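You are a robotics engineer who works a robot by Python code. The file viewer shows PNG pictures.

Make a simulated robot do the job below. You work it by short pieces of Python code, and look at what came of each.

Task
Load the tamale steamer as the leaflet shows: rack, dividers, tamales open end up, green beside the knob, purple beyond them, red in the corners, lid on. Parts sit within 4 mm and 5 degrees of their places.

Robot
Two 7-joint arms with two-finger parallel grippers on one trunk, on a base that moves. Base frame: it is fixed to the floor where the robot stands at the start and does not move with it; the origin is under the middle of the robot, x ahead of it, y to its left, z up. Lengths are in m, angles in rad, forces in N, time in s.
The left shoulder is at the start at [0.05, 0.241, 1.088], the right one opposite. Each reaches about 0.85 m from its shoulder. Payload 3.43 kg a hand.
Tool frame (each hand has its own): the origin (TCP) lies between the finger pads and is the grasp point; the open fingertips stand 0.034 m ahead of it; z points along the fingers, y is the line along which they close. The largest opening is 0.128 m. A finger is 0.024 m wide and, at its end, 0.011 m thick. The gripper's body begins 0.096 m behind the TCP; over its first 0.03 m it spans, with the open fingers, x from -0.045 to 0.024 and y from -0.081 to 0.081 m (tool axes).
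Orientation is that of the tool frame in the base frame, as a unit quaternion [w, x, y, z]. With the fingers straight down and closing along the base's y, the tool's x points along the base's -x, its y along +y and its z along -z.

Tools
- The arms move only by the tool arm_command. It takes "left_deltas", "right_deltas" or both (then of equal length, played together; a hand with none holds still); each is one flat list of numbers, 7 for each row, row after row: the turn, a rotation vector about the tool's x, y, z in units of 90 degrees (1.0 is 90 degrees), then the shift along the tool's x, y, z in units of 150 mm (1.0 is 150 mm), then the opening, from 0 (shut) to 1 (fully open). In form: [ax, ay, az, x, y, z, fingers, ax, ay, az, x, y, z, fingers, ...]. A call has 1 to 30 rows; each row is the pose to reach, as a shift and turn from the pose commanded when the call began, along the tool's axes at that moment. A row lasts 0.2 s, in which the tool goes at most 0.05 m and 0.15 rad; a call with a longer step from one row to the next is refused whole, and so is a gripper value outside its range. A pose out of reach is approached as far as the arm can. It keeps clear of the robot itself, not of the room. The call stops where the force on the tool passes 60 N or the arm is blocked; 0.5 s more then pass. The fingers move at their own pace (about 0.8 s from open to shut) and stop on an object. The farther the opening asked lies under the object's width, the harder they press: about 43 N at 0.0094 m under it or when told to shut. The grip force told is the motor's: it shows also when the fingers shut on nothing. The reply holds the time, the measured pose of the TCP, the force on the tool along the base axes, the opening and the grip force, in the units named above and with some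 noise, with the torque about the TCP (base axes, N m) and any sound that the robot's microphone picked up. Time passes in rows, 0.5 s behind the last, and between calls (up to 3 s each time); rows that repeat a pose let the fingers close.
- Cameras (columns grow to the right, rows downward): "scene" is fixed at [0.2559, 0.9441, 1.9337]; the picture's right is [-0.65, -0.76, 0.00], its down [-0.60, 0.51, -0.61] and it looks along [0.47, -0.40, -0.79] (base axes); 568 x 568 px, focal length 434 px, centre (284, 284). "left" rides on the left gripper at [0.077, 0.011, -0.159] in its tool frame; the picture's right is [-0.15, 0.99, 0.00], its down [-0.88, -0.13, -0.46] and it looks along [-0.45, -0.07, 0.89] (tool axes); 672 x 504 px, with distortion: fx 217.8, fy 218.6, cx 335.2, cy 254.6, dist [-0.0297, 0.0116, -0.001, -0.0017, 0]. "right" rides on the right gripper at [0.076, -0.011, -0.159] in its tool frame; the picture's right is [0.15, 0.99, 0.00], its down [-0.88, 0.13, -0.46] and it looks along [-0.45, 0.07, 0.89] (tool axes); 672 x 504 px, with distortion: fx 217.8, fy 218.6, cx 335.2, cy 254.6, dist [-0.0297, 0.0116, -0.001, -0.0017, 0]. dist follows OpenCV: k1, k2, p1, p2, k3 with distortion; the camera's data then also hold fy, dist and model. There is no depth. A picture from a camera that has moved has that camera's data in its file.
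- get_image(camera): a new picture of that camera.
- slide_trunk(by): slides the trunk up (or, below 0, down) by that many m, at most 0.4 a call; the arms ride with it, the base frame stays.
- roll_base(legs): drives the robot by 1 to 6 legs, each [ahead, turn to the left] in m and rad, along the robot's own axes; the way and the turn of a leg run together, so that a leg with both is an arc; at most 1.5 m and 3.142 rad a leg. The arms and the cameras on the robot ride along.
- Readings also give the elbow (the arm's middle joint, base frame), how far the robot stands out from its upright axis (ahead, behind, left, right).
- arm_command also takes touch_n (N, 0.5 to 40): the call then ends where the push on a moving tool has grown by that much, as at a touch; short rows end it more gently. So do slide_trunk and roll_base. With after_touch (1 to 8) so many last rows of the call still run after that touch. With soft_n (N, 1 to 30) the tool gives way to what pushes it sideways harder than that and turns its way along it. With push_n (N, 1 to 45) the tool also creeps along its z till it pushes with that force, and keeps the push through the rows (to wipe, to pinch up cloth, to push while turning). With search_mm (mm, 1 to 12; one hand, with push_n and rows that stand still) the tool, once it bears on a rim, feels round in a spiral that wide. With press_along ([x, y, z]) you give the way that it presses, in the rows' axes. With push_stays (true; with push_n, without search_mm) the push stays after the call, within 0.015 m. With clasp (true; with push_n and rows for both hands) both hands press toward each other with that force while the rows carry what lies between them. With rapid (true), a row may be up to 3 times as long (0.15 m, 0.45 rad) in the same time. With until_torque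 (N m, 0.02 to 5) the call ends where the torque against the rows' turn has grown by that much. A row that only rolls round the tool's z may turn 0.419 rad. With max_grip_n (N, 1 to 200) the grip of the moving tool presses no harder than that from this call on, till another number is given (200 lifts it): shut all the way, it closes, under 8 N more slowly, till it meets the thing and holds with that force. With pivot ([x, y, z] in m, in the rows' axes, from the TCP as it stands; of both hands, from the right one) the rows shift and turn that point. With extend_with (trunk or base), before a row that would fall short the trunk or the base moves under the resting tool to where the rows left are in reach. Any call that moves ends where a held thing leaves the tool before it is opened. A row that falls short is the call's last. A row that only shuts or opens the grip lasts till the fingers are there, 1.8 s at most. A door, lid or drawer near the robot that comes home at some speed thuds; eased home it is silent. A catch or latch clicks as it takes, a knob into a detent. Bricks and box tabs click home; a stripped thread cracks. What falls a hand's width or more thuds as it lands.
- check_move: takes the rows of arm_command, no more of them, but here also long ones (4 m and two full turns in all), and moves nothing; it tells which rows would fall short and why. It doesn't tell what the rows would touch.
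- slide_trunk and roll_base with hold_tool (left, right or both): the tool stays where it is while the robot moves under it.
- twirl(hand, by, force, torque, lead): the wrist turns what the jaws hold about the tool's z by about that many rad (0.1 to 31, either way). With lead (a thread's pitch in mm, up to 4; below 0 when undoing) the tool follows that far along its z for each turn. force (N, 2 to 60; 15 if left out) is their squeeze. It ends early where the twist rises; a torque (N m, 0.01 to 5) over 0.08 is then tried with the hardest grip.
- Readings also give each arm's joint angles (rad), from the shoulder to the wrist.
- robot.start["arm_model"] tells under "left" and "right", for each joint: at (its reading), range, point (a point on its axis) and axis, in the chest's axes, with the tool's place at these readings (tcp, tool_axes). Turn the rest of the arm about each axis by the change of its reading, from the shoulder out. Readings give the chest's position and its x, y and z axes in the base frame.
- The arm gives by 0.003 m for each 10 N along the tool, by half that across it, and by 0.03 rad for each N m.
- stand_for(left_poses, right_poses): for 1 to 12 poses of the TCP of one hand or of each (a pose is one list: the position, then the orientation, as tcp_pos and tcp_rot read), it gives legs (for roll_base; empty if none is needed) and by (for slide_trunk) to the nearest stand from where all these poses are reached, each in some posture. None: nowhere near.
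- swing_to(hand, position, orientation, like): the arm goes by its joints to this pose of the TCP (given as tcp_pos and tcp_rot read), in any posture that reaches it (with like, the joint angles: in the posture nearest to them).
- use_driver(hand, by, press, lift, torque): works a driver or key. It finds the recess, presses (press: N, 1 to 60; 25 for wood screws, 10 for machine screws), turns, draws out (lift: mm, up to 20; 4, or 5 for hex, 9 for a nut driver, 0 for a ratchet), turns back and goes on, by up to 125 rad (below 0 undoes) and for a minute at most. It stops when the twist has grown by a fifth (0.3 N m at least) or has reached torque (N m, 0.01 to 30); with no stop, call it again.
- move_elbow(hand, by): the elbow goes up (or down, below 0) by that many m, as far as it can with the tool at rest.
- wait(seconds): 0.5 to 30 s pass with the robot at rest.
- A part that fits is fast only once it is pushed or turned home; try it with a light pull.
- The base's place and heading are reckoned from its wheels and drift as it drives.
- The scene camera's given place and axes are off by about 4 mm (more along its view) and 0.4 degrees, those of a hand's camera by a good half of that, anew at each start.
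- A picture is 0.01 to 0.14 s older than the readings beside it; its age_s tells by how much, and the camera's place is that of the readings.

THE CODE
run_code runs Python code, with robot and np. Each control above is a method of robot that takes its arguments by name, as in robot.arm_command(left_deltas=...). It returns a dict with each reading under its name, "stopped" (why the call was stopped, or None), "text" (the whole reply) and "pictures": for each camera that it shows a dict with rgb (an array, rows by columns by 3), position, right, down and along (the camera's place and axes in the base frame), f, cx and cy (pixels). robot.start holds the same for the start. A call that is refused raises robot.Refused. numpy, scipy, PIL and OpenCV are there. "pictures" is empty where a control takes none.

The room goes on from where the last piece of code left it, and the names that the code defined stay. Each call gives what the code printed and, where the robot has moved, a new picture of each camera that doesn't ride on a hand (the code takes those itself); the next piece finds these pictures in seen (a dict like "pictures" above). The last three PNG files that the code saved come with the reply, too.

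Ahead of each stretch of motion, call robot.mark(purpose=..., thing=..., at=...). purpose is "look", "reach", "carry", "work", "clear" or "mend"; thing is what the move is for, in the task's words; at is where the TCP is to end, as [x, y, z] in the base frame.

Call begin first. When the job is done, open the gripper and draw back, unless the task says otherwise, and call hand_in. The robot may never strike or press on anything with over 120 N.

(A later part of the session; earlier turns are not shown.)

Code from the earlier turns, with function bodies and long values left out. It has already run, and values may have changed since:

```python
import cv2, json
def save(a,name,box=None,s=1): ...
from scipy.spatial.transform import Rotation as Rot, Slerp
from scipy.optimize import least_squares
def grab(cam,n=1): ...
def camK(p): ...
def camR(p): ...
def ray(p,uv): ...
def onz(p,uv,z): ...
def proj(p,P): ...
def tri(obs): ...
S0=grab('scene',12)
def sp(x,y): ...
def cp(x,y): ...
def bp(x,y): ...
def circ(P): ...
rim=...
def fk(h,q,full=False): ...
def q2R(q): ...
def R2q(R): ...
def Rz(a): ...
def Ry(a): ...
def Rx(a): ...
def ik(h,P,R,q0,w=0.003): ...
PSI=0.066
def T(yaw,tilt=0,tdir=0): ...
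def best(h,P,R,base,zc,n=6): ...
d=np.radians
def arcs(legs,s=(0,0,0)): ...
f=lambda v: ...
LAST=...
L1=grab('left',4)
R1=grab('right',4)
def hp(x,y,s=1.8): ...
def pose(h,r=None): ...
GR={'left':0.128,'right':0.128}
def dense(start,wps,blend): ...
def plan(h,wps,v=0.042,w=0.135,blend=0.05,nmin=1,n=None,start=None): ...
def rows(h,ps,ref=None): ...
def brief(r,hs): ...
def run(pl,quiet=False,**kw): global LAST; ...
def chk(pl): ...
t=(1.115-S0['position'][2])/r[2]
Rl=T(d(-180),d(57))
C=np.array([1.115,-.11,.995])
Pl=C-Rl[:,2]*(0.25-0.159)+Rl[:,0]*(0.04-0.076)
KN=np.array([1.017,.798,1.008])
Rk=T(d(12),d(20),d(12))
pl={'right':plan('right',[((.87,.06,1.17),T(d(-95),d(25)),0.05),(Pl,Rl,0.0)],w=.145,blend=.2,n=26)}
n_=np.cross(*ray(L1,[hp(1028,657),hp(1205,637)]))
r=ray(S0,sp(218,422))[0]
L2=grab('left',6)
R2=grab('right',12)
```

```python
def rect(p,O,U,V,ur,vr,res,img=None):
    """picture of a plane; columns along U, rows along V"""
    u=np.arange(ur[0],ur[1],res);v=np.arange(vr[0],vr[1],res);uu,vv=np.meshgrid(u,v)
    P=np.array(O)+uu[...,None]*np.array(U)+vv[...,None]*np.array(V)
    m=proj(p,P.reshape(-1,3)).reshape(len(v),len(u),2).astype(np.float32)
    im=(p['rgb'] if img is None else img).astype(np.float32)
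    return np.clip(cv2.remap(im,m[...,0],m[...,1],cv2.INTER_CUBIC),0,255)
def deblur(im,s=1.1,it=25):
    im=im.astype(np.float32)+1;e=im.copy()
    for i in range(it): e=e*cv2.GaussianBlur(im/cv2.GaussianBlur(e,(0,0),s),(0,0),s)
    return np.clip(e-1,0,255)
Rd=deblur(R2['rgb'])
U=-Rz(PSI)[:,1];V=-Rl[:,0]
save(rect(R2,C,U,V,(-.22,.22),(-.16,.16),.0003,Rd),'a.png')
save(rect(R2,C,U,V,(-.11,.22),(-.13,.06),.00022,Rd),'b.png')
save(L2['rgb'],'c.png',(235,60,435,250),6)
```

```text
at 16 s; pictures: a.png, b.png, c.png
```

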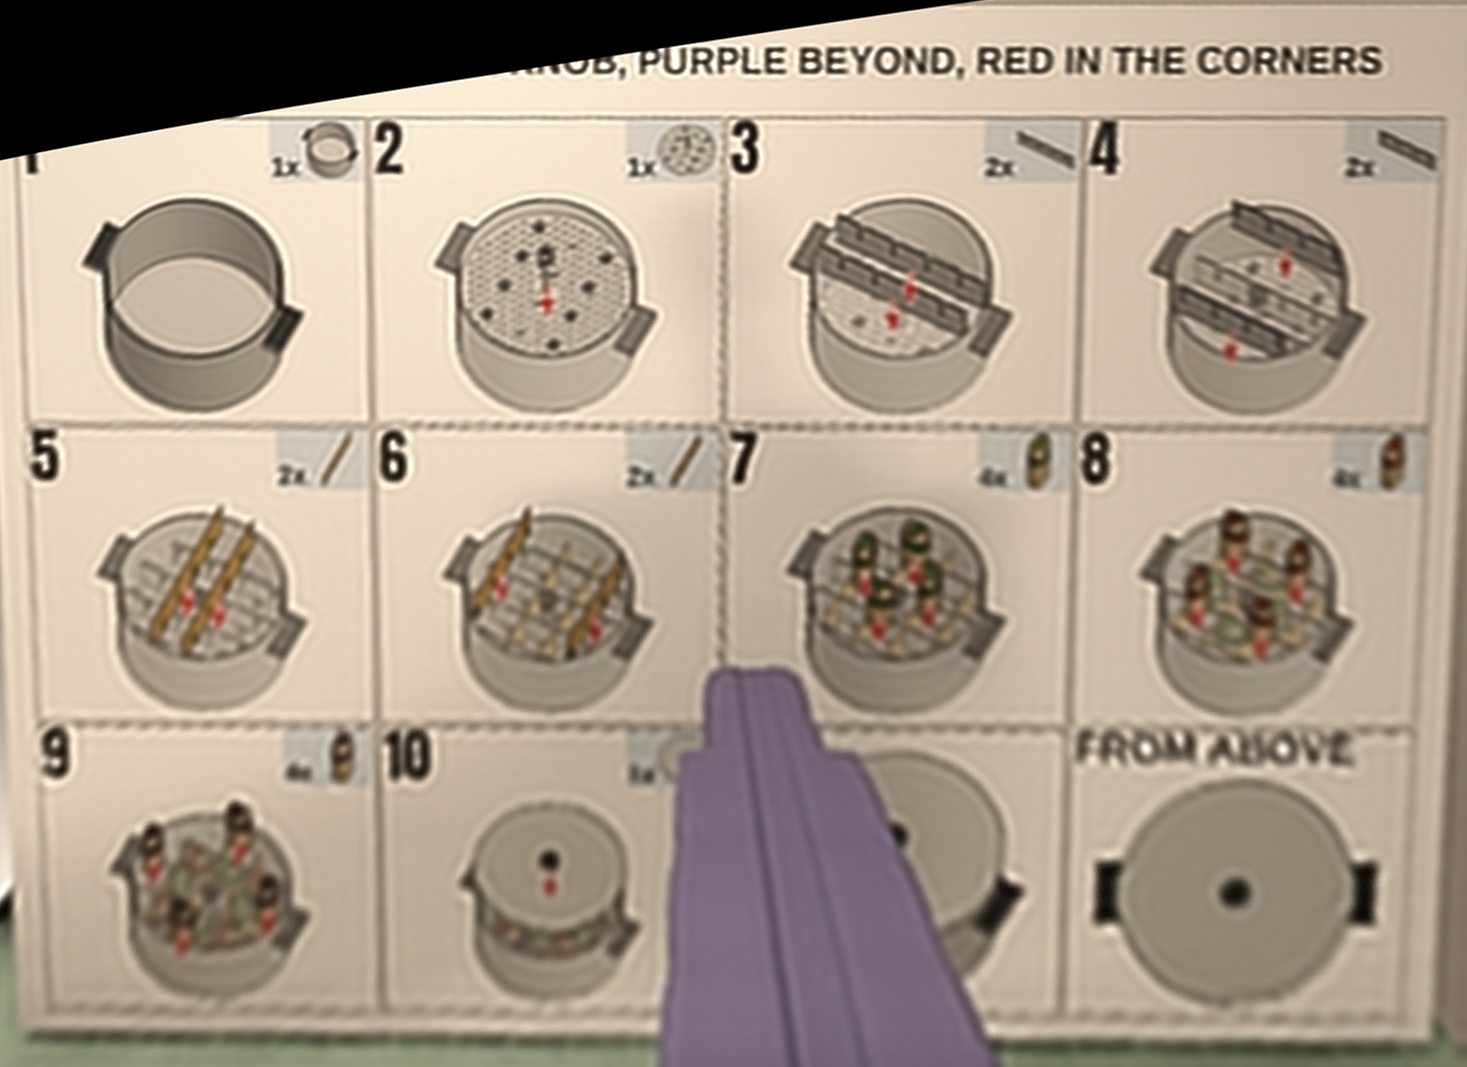

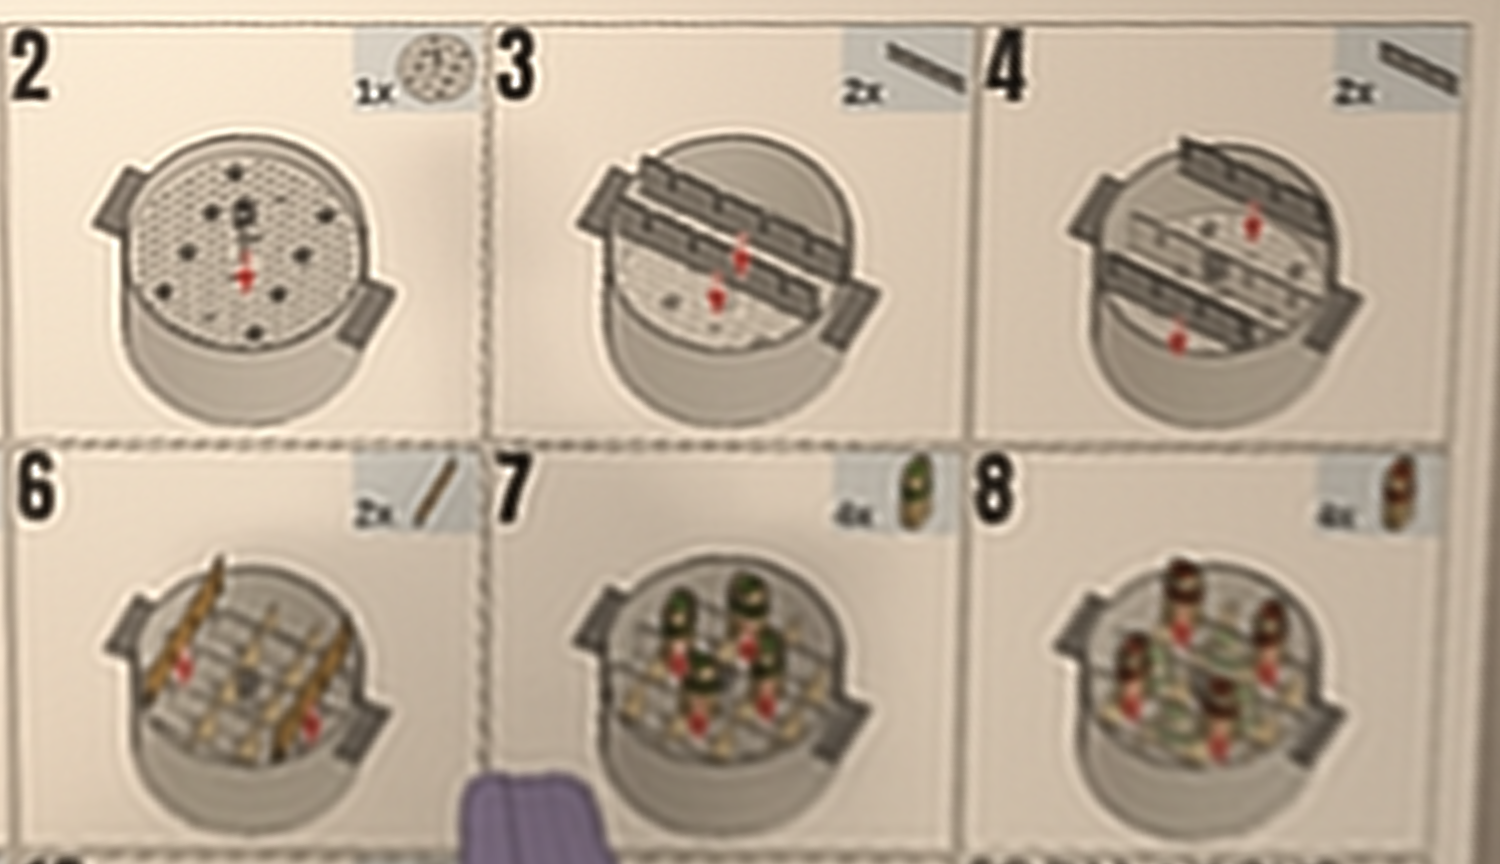

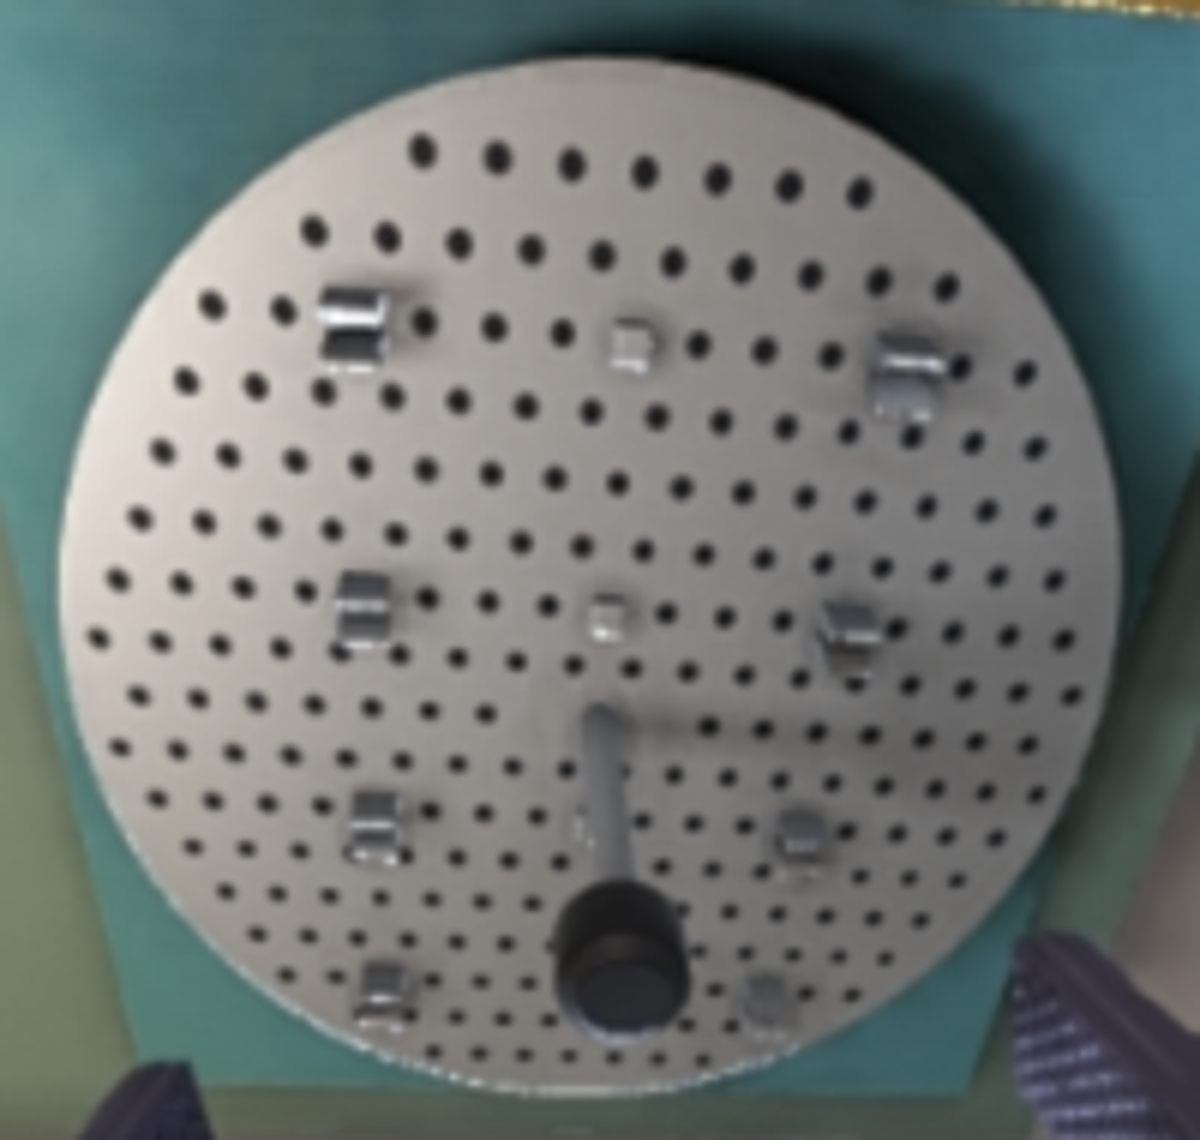

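```python
R2=grab('right',40);Rd=deblur(R2['rgb'],1.15,60)
def pan(cx,cy,hw=.036): 
    u=-.22+cx*.0003;v=-.16+cy*.0003
    return rect(R2,C,U,V,(u-hw,u+hw),(v-hw,v+hw),.0001,Rd)[:715,:715]
def enh(a): 
    g=a.mean(2,keepdims=True);return np.clip(((g+(a-g)*1.5)/255)**0.7*255,0,255)
save(enh(np.vstack([np.hstack([pan(900,610),pan(1245,610)]),np.hstack([pan(210,900),pan(545,610)])])),'a.png')
save(enh(np.hstack([pan(1030,465,.014),pan(1385,465,.014),pan(335,760,.014)])),'b.png',None,1.6)
save(deblur(R1['rgb']),'c.png',(45,85,295,255),5)
```

```text
code13:7: RuntimeWarning: invalid value encountered in power
  g=a.mean(2,keepdims=True);return np.clip(((g+(a-g)*1.5)/255)**0.7*255,0,255)
code1:10: RuntimeWarning: invalid value encountered in cast
  im=Image.fromarray(np.asarray(a).astype(np.uint8))
at 16 s; pictures: a.png, b.png, c.png
```

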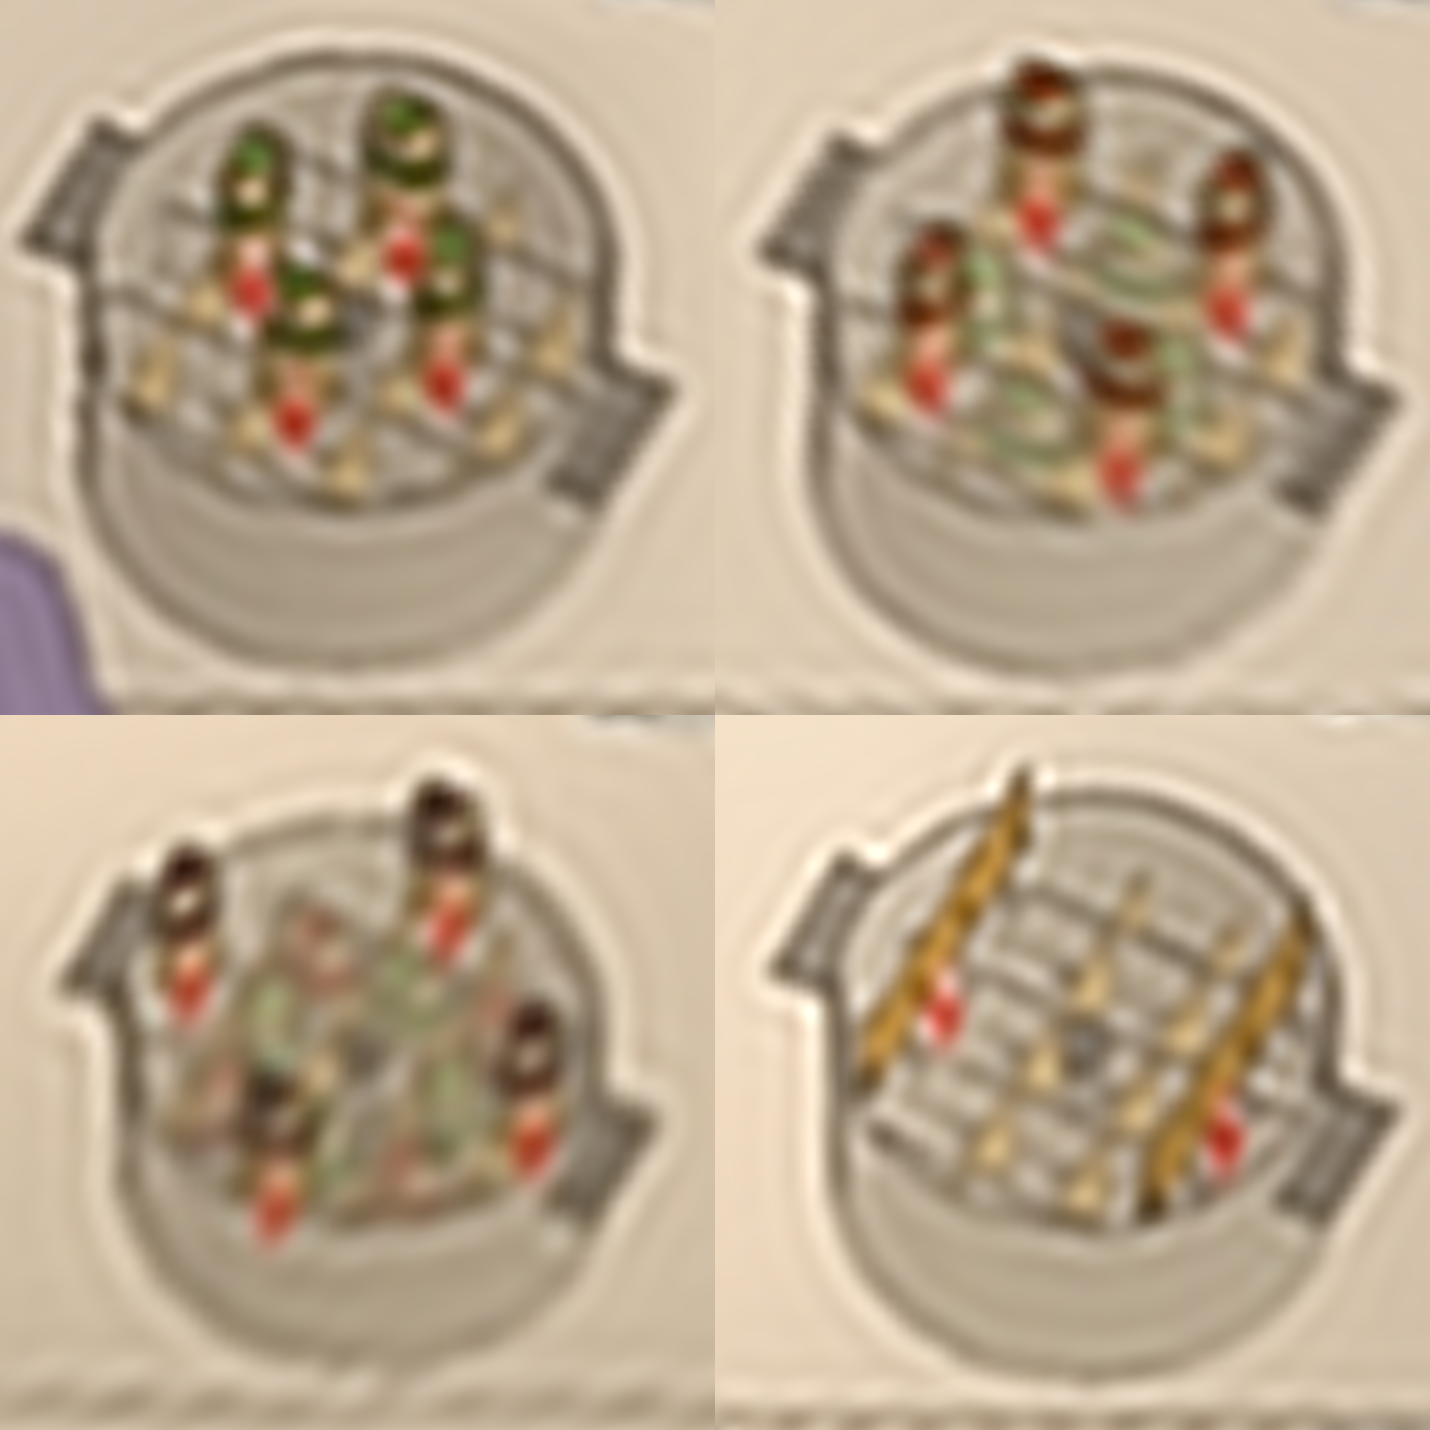

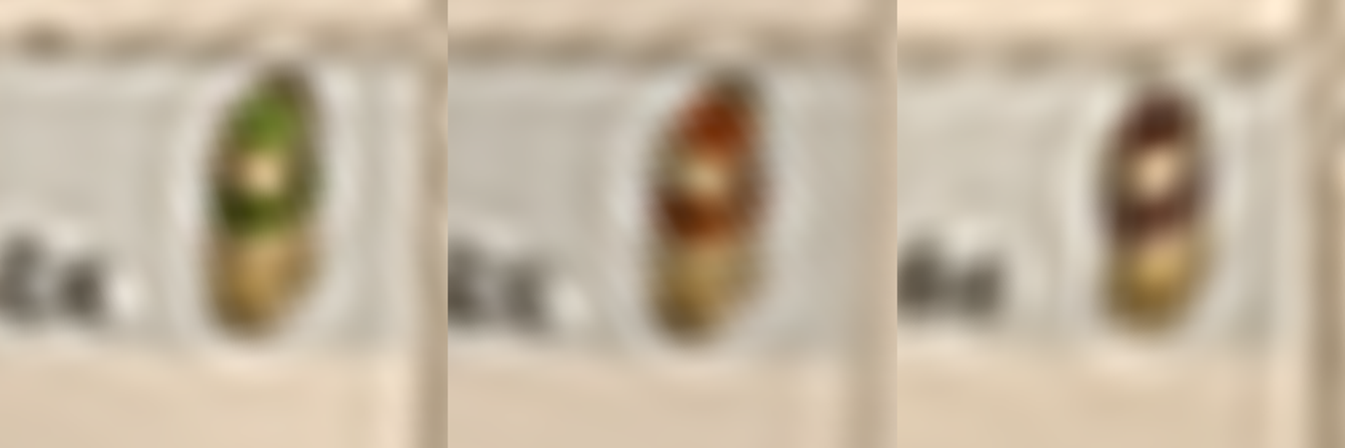

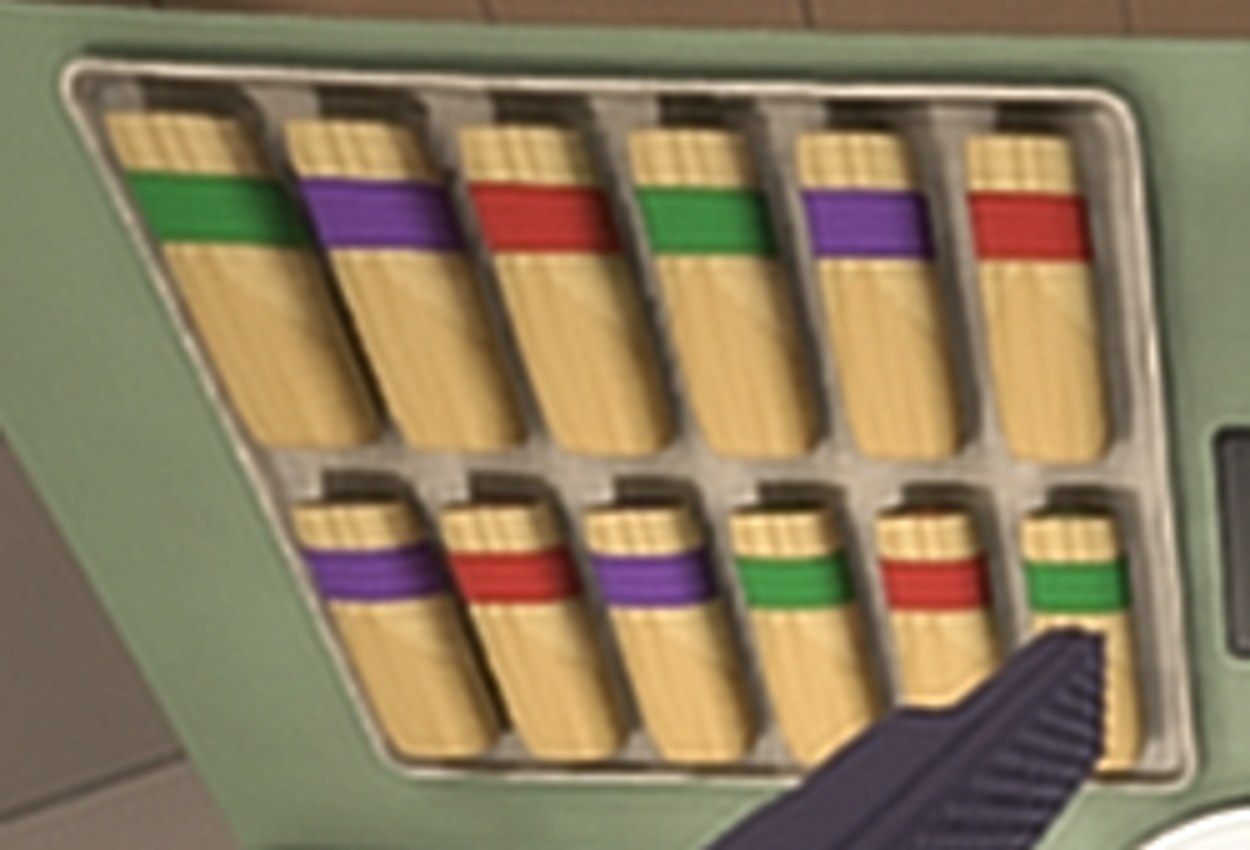

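```python
def dots(p,box,s1=0.8,s2=2.5,th=12):
    g=p['rgb'].mean(2).astype(np.float32);lg=np.log(g+5)*100
    dg=cv2.GaussianBlur(lg,(0,0),s2)-cv2.GaussianBlur(lg,(0,0),s1)
    mx=cv2.dilate(dg,np.ones((5,5)));ys,xs=np.where((dg==mx)&(dg>th));o=[]
    for x,y in zip(xs,ys):
        if box[0]<x<box[2] and box[1]<y<box[3] and 1<x<g.shape[1]-2 and 1<y<g.shape[0]-2:
            a=dg[y-1:y+2,x-1:x+2]
            dx=(a[1,2]-a[1,0])/(2*(2*a[1,1]-a[1,2]-a[1,0]));dy=(a[2,1]-a[0,1])/(2*(2*a[1,1]-a[2,1]-a[0,1]))
            o.append((x+dx,y+dy))
    return np.array(o)
EX=Rz(PSI)[:,0];EY=Rz(PSI)[:,1];EZ=np.array([0,0,1.])
def top(p,c,z,hw=.15,res=.0004,img=None,psi=None):
    R=Rz(PSI if psi is None else psi)
    return rect(p,[c[0],c[1],z],-R[:,1],-R[:,0],(-hw,hw-1e-9),(-hw,hw-1e-9),res,img)
post=tri([(L2,(235+600/6-.5,60+722/6-.5)),(S0,bp(432,325)),(R1,(450+255/5-.5,90+992/5-.5))]);print(post)
print('knob top',tri([(L2,(235+622/6-.5,60+988/6-.5)),(S0,bp(376,200))]))
save(np.hstack([top(L2,post[0],.895),top(S0,post[0],.895)]),'a.png')
```

```text
(array([1.0205, 0.7995, 0.9112]), [array([-1.6, -1.2]), array([-1.5, -0.6]), array([ 0.1, -0.8])])
knob top (array([1.0102, 0.799 , 1.0287]), [array([-0. , -1.7]), array([-0.4, -0.6])])
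at 16 s; pictures: a.png
```

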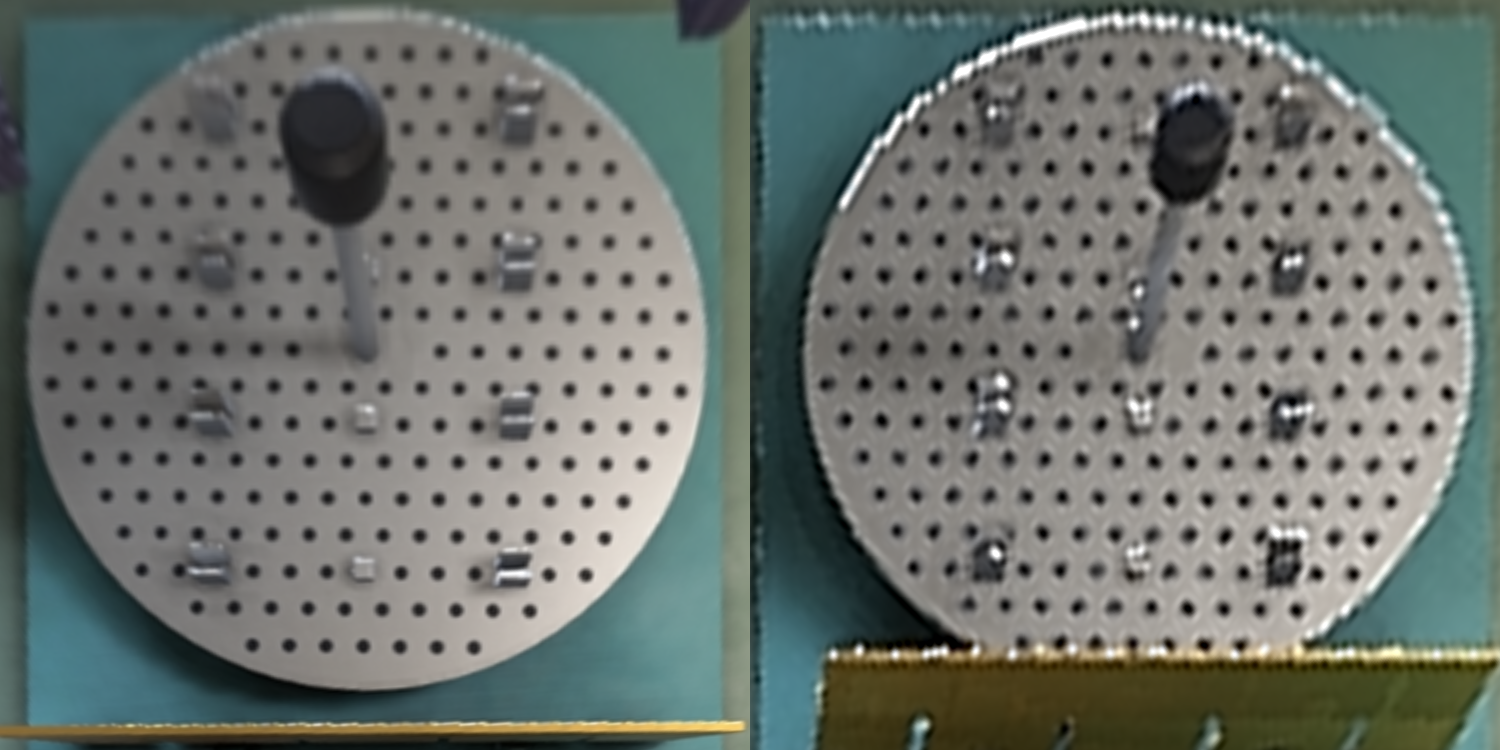

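```python
G=np.array([(i,j+0.5*(i%2)) for i in range(-8,9) for j in range(-9,9) if np.hypot(i,j+0.5*(i%2))<8.65 and np.hypot(i,j+0.5*(i%2))>1.05])
def gridP(c,z,yaw,pt,tilt=(0,0)):
    R=Rx(tilt[0])@Ry(tilt[1])@Rz(yaw)
    return np.c_[G*pt,np.zeros(len(G))]@R.T+[c[0],c[1],z]
def match(p,D,P,tol):
    uv=proj(p,P);dd=np.linalg.norm(uv[:,None]-D[None],axis=2);j=dd.argmin(1);ok=dd.min(1)<tol
    return ok,D[j]
def fitrack(p,x0,free,D=None,tols=(2.5,1.5,1.0,0.7)):
    # x: cx,cy,z,yaw,pitch,tx,ty
    x=np.array(x0,float)
    if D is None: D=dots(p,(0,0,672,568))
    gp=lambda x:gridP(x[:2],x[2],x[3],x[4],x[5:7])
    for tol in tols:
        ok,m=match(p,D,gp(x),tol)
        def f(v):
            y=x.copy();y[free]=v;return (proj(p,gp(y)[ok])-m[ok]).ravel()
        s=least_squares(f,x[free],loss='soft_l1',f_scale=.3,x_scale=np.array([1e-3,1e-3,1e-3,1e-2,1e-4,1e-2,1e-2])[free]);x[free]=s.x
    return x,int(ok.sum()),float(np.sqrt(np.mean(s.fun**2)))
c0=post[0]+EX*(375-351)*.0004+EY*(375-367)*.0004
for z,pt in [(.895,.0148)]:
    print('L2',fitrack(L2,[c0[0],c0[1],z,PSI-.008,pt,0,0],[0,1,3,4]))
    xL=fitrack(L2,[c0[0],c0[1],z,PSI-.008,pt,0,0],[0,1,3,4,5,6]);print('L2',xL)
    cs=post[0]+EX*(375-352)*.0004+EY*(375-388)*.0004
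    xs=fitrack(S0,[cs[0],cs[1],z,PSI-.01,.0146,0,0],[0,1,3,4],tols=(1.5,1,.7));print('S0',xs)
save(np.hstack([top(L1,post[0],.895),top(R1,post[0],.895,img=deblur(R1['rgb']))]),'a.png')
```

```text
L2 (array([1.0302, 0.8036, 0.895 , 0.0535, 0.0148, 0.    , 0.    ]), 208, 0.08578576183957201)
L2 (array([ 1.0302,  0.8036,  0.895 ,  0.0533,  0.0148, -0.001 , -0.0006]), 208, 0.08471013980572374)
S0 (array([1.03  , 0.795 , 0.895 , 0.0469, 0.0146, 0.    , 0.    ]), 207, 0.1621292110689298)
at 16 s; pictures: a.png
```

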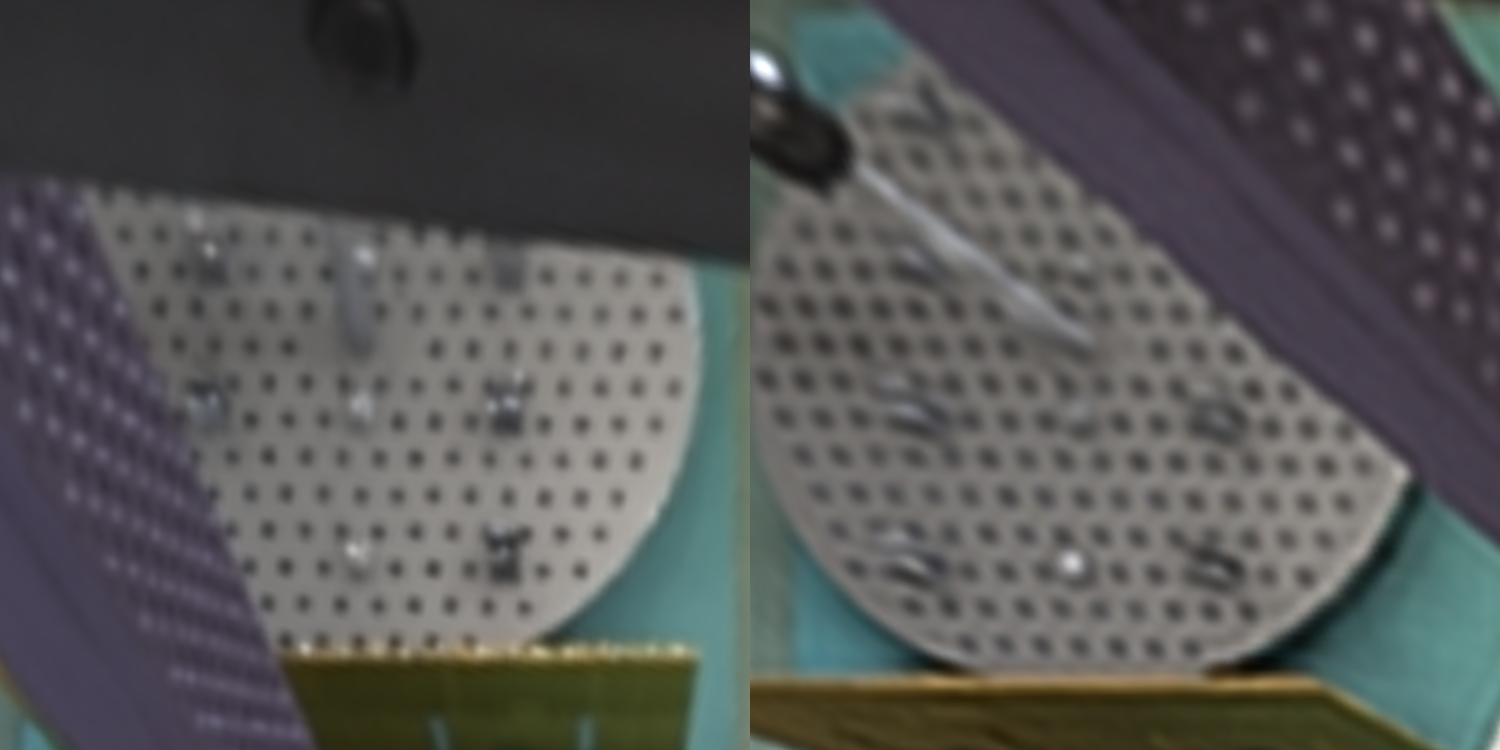

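```python
np.set_printoptions(precision=5,suppress=True,linewidth=170)
for z in [.89,.895,.9]:
    res=[]
    for n,p,off in [('L2',L2,(351,367)),('L1',L1,(348,362)),('S0',S0,(352,388)),('R1',R1,(348,335))]:
        c=post[0]+EX*(375-off[0])*.0004+EY*(375-off[1])*.0004;c[2]=.895
        c=p['position']+(c-p['position'])*(z-p['position'][2])/(.895-p['position'][2])
        D=dots(p,(0,0,672,568),th=3 if n=='R1' else 8)
        x,k,e=fitrack(p,[c[0],c[1],z,.053,.0147*(z-p['position'][2])/(.895-p['position'][2]),0,0],[0,1,3,4],D=D,tols=(1.5,1,.6,.4));print(z,n,x[:5],k,round(e,2))
save(L2['rgb'],'a.png',(315,165,365,245),14)
save(L1['rgb'],'b.png',(140,175,330,335),6)
save(deblur(R1['rgb']),'c.png',(275,85,500,285),5)
```

```text
0.89 L2 [1.03279 0.80417 0.89    0.05353 0.01503] 206 0.08
0.89 L1 [1.03521 0.80663 0.89    0.05282 0.01482] 104 0.1
0.89 S0 [1.03378 0.79434 0.89    0.04717 0.01465] 199 0.15
0.89 R1 [1.03308 0.8214  0.89    0.04849 0.01506] 102 0.13
0.895 L2 [1.03019 0.80359 0.895   0.05353 0.0148 ] 206 0.08
0.895 L1 [1.03103 0.8054  0.895   0.05282 0.01468] 104 0.1
0.895 S0 [1.03005 0.79506 0.895   0.04717 0.01458] 199 0.15
0.895 R1 [1.0299  0.81638 0.895   0.04849 0.01491] 102 0.13
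0.9 L2 [1.0276  0.803   0.9     0.05353 0.01457] 206 0.08
0.9 L1 [1.02686 0.80418 0.9     0.05282 0.01454] 104 0.1
0.9 S0 [1.02632 0.79577 0.9     0.04717 0.01451] 199 0.15
0.9 R1 [1.02671 0.81137 0.9     0.04849 0.01476] 102 0.13
at 16 s; pictures: a.png, b.png, c.png
```

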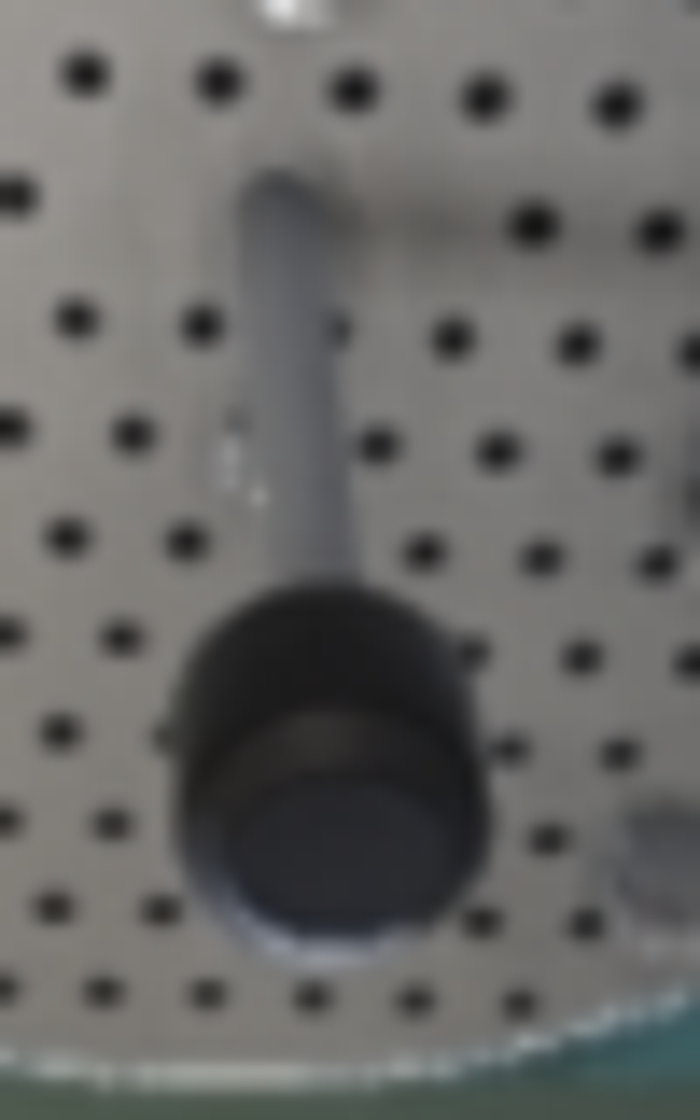

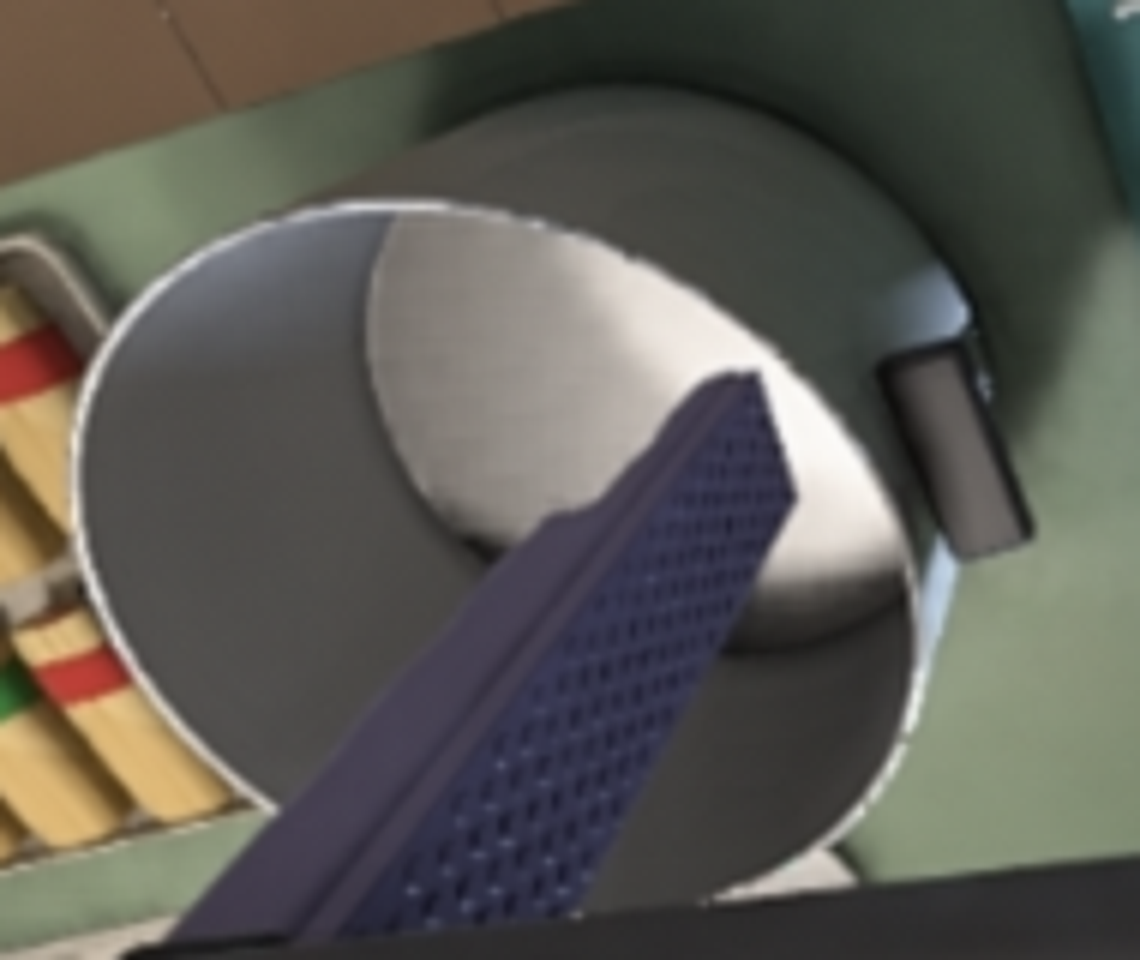

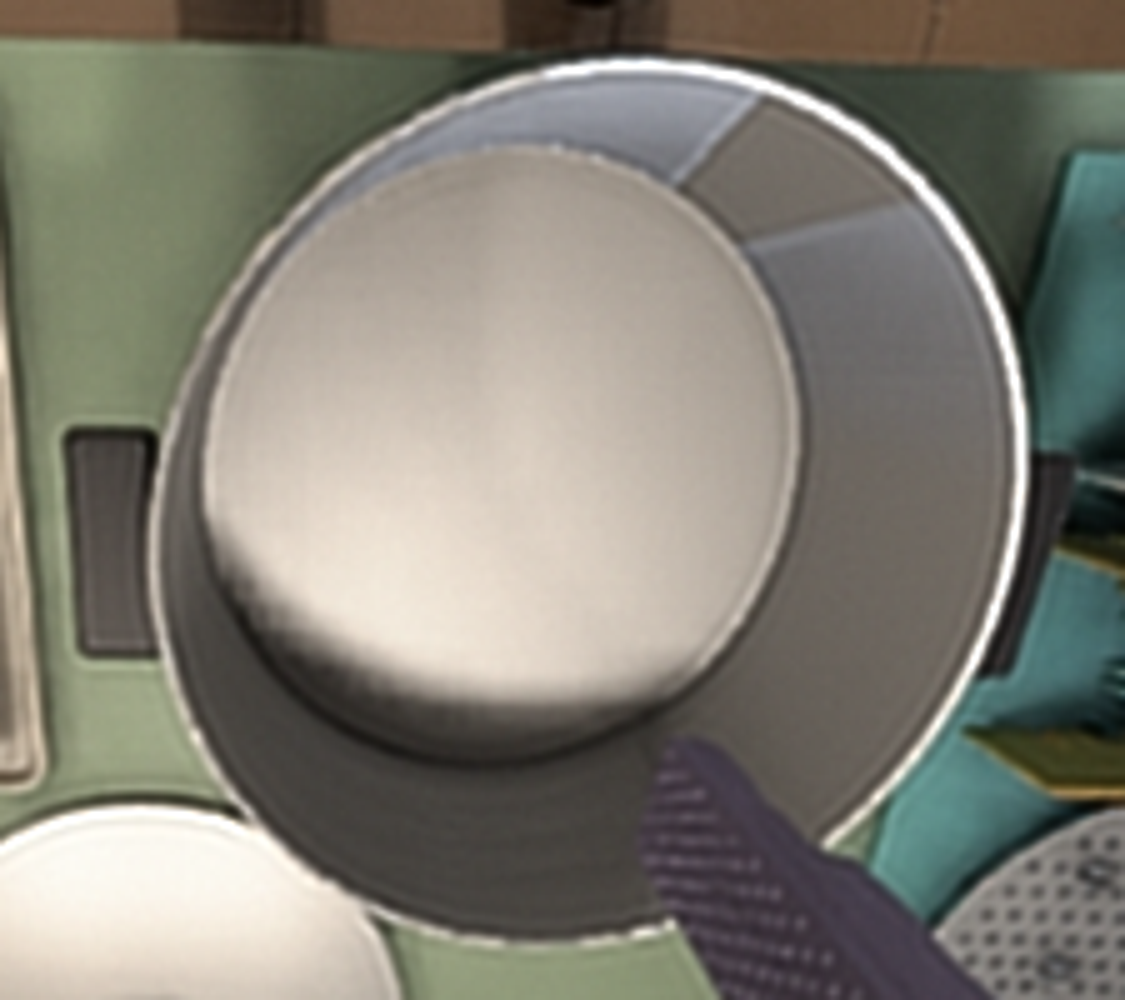

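```python
from scipy.ndimage import map_coordinates
PT=0.01448
RK=np.array([1.0266,.8028,.902]);RKyaw=.0535
def samp(p,P,img=None):
    uv=proj(p,P.reshape(-1,3));g=(p['rgb'].mean(2) if img is None else img)
    return map_coordinates(g,[uv[:,1],uv[:,0]],order=3,mode='nearest').reshape(P.shape[:-1])
def ridge(p,c,r,z,w=.008,mode='ridge',th=12,angs=None):
    o=[];rs=np.linspace(-w,w,81)
    for a in (np.arange(0,2*np.pi,np.pi/60) if angs is None else angs):
        P=np.c_[c[0]+(r+rs)*np.cos(a),c[1]+(r+rs)*np.sin(a),np.full(len(rs),z)]
        uv=proj(p,P)
        if uv.min()<2 or uv[:,0].max()>p['rgb'].shape[1]-3 or uv[:,1].max()>p['rgb'].shape[0]-3: continue
        g=samp(p,P)
        if mode=='ridge':
            i=g.argmax()
            if 5<i<75 and g[i]-max(g[:i].min(),g[i:].min())>th: o.append(uv[i])
        else:
            dg=np.gradient(g)*(-1 if mode=='fall' else 1);i=dg.argmax()
            if 5<i<75 and abs(g[0]-g[-1])>th: o.append(uv[i])
    return np.array(o)
def rcirc(P):
    c,r,_=circ(P)
    s=least_squares(lambda v:np.linalg.norm(P[:,:2]-v[:2],axis=1)-v[2],[*c,r],loss='cauchy',f_scale=.0005)
    return s.x,np.median(abs(s.fun)),len(P)
a=onz(L1,[(140+x/6-.5,175+y/6-.5) for x,y in [(77,480),(150,295),(390,205),(640,260),(850,440),(918,640),(850,825),(130,660),(250,795)]],1.03);print(circ(a))
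b=onz(R1,[(275+x/5-.5,85+y/5-.5) for x,y in [(155,540),(270,240),(620,62),(900,175),(1020,450),(900,770),(540,940),(240,805)]],1.03);print(circ(b))
rimL=ridge(L1,*circ(a)[:2],1.03);rimR=ridge(R1,*circ(b)[:2],1.03);rimS=ridge(S0,*circ(onz(S0,rim,1.03))[:2],1.03)
for z in [1.02,1.03,1.04]:
    print(z,rcirc(onz(L1,rimL,z)),rcirc(onz(R1,rimR,z)),rcirc(onz(S0,rimS,z)))
fl=[(275+x/5-.5,85+y/5-.5) for x,y in [(202,470),(290,245),(520,146),(700,200),(802,420),(750,610),(480,765),(280,660)]]
flL=[(140+x/6-.5,175+y/6-.5) for x,y in [(390,220),(367,320),(400,450),(470,545),(760,655),(880,615)]]
for z in [.87,.88]: print('floor',z,circ(onz(R1,fl,z)),circ(onz(L1,flL,z)))
# knob: points along the post's axis
for z in [.902,.99,1.0,1.01,1.02,1.03]: print(z,(proj(L2,[RK[0],RK[1],z])-[315,165]+.5)*14)
print('knob dia',(490-175)/14/217.8*((np.array([RK[0],RK[1],1.01])-L2['position'])@L2['along']))
hR=[(275+x/5-.5,85+y/5-.5) for x,y in [(66,428),(80,658),(1076,454),(1010,674)]];hL=[(140+x/6-.5,175+y/6-.5) for x,y in [(965,340),(1035,540)]]
print(tri([(R1,hR[2]),(L1,hL[0])]),tri([(R1,hR[3]),(L1,hL[1])]))
for z in [1.0,1.01]:
    H=onz(R1,hR,z);v=(H[2]+H[3]-H[0]-H[1])/2;print(H,np.arctan2(-v[0],v[1]),onz(L1,hL,z))
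```

```text
(array([0.7969, 0.4109]), np.float64(0.13978176102482462), np.float64(0.0007146670606374679))
(array([0.78923, 0.41703]), np.float64(0.14185425267159715), np.float64(0.0007498074272019467))
1.02 (array([0.80199, 0.40364, 0.14359]), np.float64(0.00024911093653887106), 75) (array([0.79272, 0.4205 , 0.14658]), np.float64(0.0002257864999859749), 84) (array([0.80232, 0.39847, 0.14112]), np.float64(0.0006401953000937377), 107)
1.03 (array([0.7969 , 0.41089, 0.13983]), np.float64(0.0002439851665638204), 75) (array([0.79059, 0.41773, 0.14265]), np.float64(0.00022111528400073355), 84) (array([0.79634, 0.40444, 0.13958]), np.float64(0.0006318107843709397), 107)
1.04 (array([0.79181, 0.41815, 0.13608]), np.float64(0.00023890801882278656), 75) (array([0.78845, 0.41495, 0.13872]), np.float64(0.0002163261801435279), 84) (array([0.79036, 0.41041, 0.13803]), np.float64(0.0006234369252117178), 107)
floor 0.87 (array([0.7848 , 0.41666]), np.float64(0.1368830709597808), np.float64(0.002101946011882778)) (array([0.79001, 0.42014]), np.float64(0.13657742585647611), np.float64(0.0003538514585668992))
floor 0.88 (array([0.78342, 0.41476]), np.float64(0.13426430166650405), np.float64(0.0020617327727038516)) (array([0.78658, 0.42504]), np.float64(0.13401210981859954), np.float64(0.0003472051126133823))
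0.902 [276.77646 211.62746]
0.99 [321.56153 688.78057]
1.0 [327.89688 756.58446]
1.01 [334.55524 827.92898]
1.02 [341.56126 903.092  ]
1.03 [348.94208 982.38019]
knob dia 0.027283936983471063
(array([0.73937, 0.58406, 1.00838]), [array([0.1, 1.4]), array([-0.6, -1. ])]) (array([0.81478, 0.58832, 1.011  ]), [array([0.1, 0.7]), array([-0.3, -0.6])])
[[0.76034 0.2408  1.     ]
 [0.84055 0.24496 1.     ]
 [0.73779 0.58886 1.     ]
 [0.81645 0.59544 1.     ]] 0.066686149753615 [[0.74448 0.58248 1.     ]
 [0.82202 0.58591 1.     ]]
[[0.75914 0.24275 1.01   ]
 [0.8373  0.2468  1.01   ]
 [0.73716 0.58194 1.01   ]
 [0.81381 0.58835 1.01   ]] 0.06668614975361506 [[0.74108 0.58493 1.01   ]
 [0.81669 0.58827 1.01   ]]
at 16 s; pictures: none, as the robot has not moved
```

```python
POT=np.array([.792,.416]);POTyaw=.069
KN=np.array([RK[0],RK[1],1.002])
Rk2=Rz(POTyaw-RKyaw)@Rk
def longchk(h,poses):
    r=robot.check_move(**{h+'_deltas':rows(h,[(np.array(P,float),R,g) for P,R,g in poses])});print(r['text']);return r
r=longchk('left',[(KN,Rk,.05),((1.02,.80,1.075),Rk,.02),((.96,.74,1.19),Rk,.02),((.88,.58,1.2),Rk2,.02),((*POT,1.19),Rk2,.02),((*POT,1.0),Rk2,.02)])
print(r.keys())
print(LAST['text'])
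```

```text
left hand would fall short: row 5, 6 (row 5: joint 2 at its end (1 is at the shoulder); short by 0.094 m and 0.0 rad; another posture of the arm reaches the last pose; with extend_with the robot looks for a place from which the rows are in reach)
dict_keys(['stopped', 'text', 'left hand would fall short', 'pictures'])
time_s: 15.8
left_tcp_pos: [0.9882, 0.7882, 1.0935]
left_tcp_rot: [0.171, -0.136, 0.976, 0.024]
left_force: [-0.5, -0.3, 0.2]
left_torque: [0.03, 0.0, 0.01]
left_grip_width: 0.1279
left_grasp_force: 0.0
left_joint angles: [-0.819, 2.4, 0.569, 1.175, -1.075, 1.115, -2.648]
left_elbow: [0.6121, 0.8016, 1.3475]
right_tcp_pos: [1.0195, -0.1168, 1.015]
right_tcp_rot: [-0.015, 0.878, 0.03, 0.477]
right_force: [-0.1, 0.3, 0.0]
right_torque: [0.04, 0.0, -0.02]
right_grip_width: 0.0
right_grasp_force: 33.4
right_joint angles: [1.843, 1.056, -2.176, 1.307, -1.487, 0.264, 0.168]
right_elbow: [0.5362, -0.1397, 1.2319]
left joints allow a turn about the tool's z of: [0.349, -5.76]
right joints allow a turn about the tool's z of: [3.142, -3.142]
trunk travel left (down, up): [-0.369, 0.032]
robot x, y, heading: [0.3496, 0.3725, -0.06]
stands out: [0.732, 0.28, 0.533, 0.569]
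chest position: [0.3529, 0.3743, 1.1974]
chest axes: [[0.9981, -0.0615, 0.0001], [0.0615, 0.9981, 0.0], [-0.0001, 0.0, 1.0]]
at 16 s; pictures: scene
```

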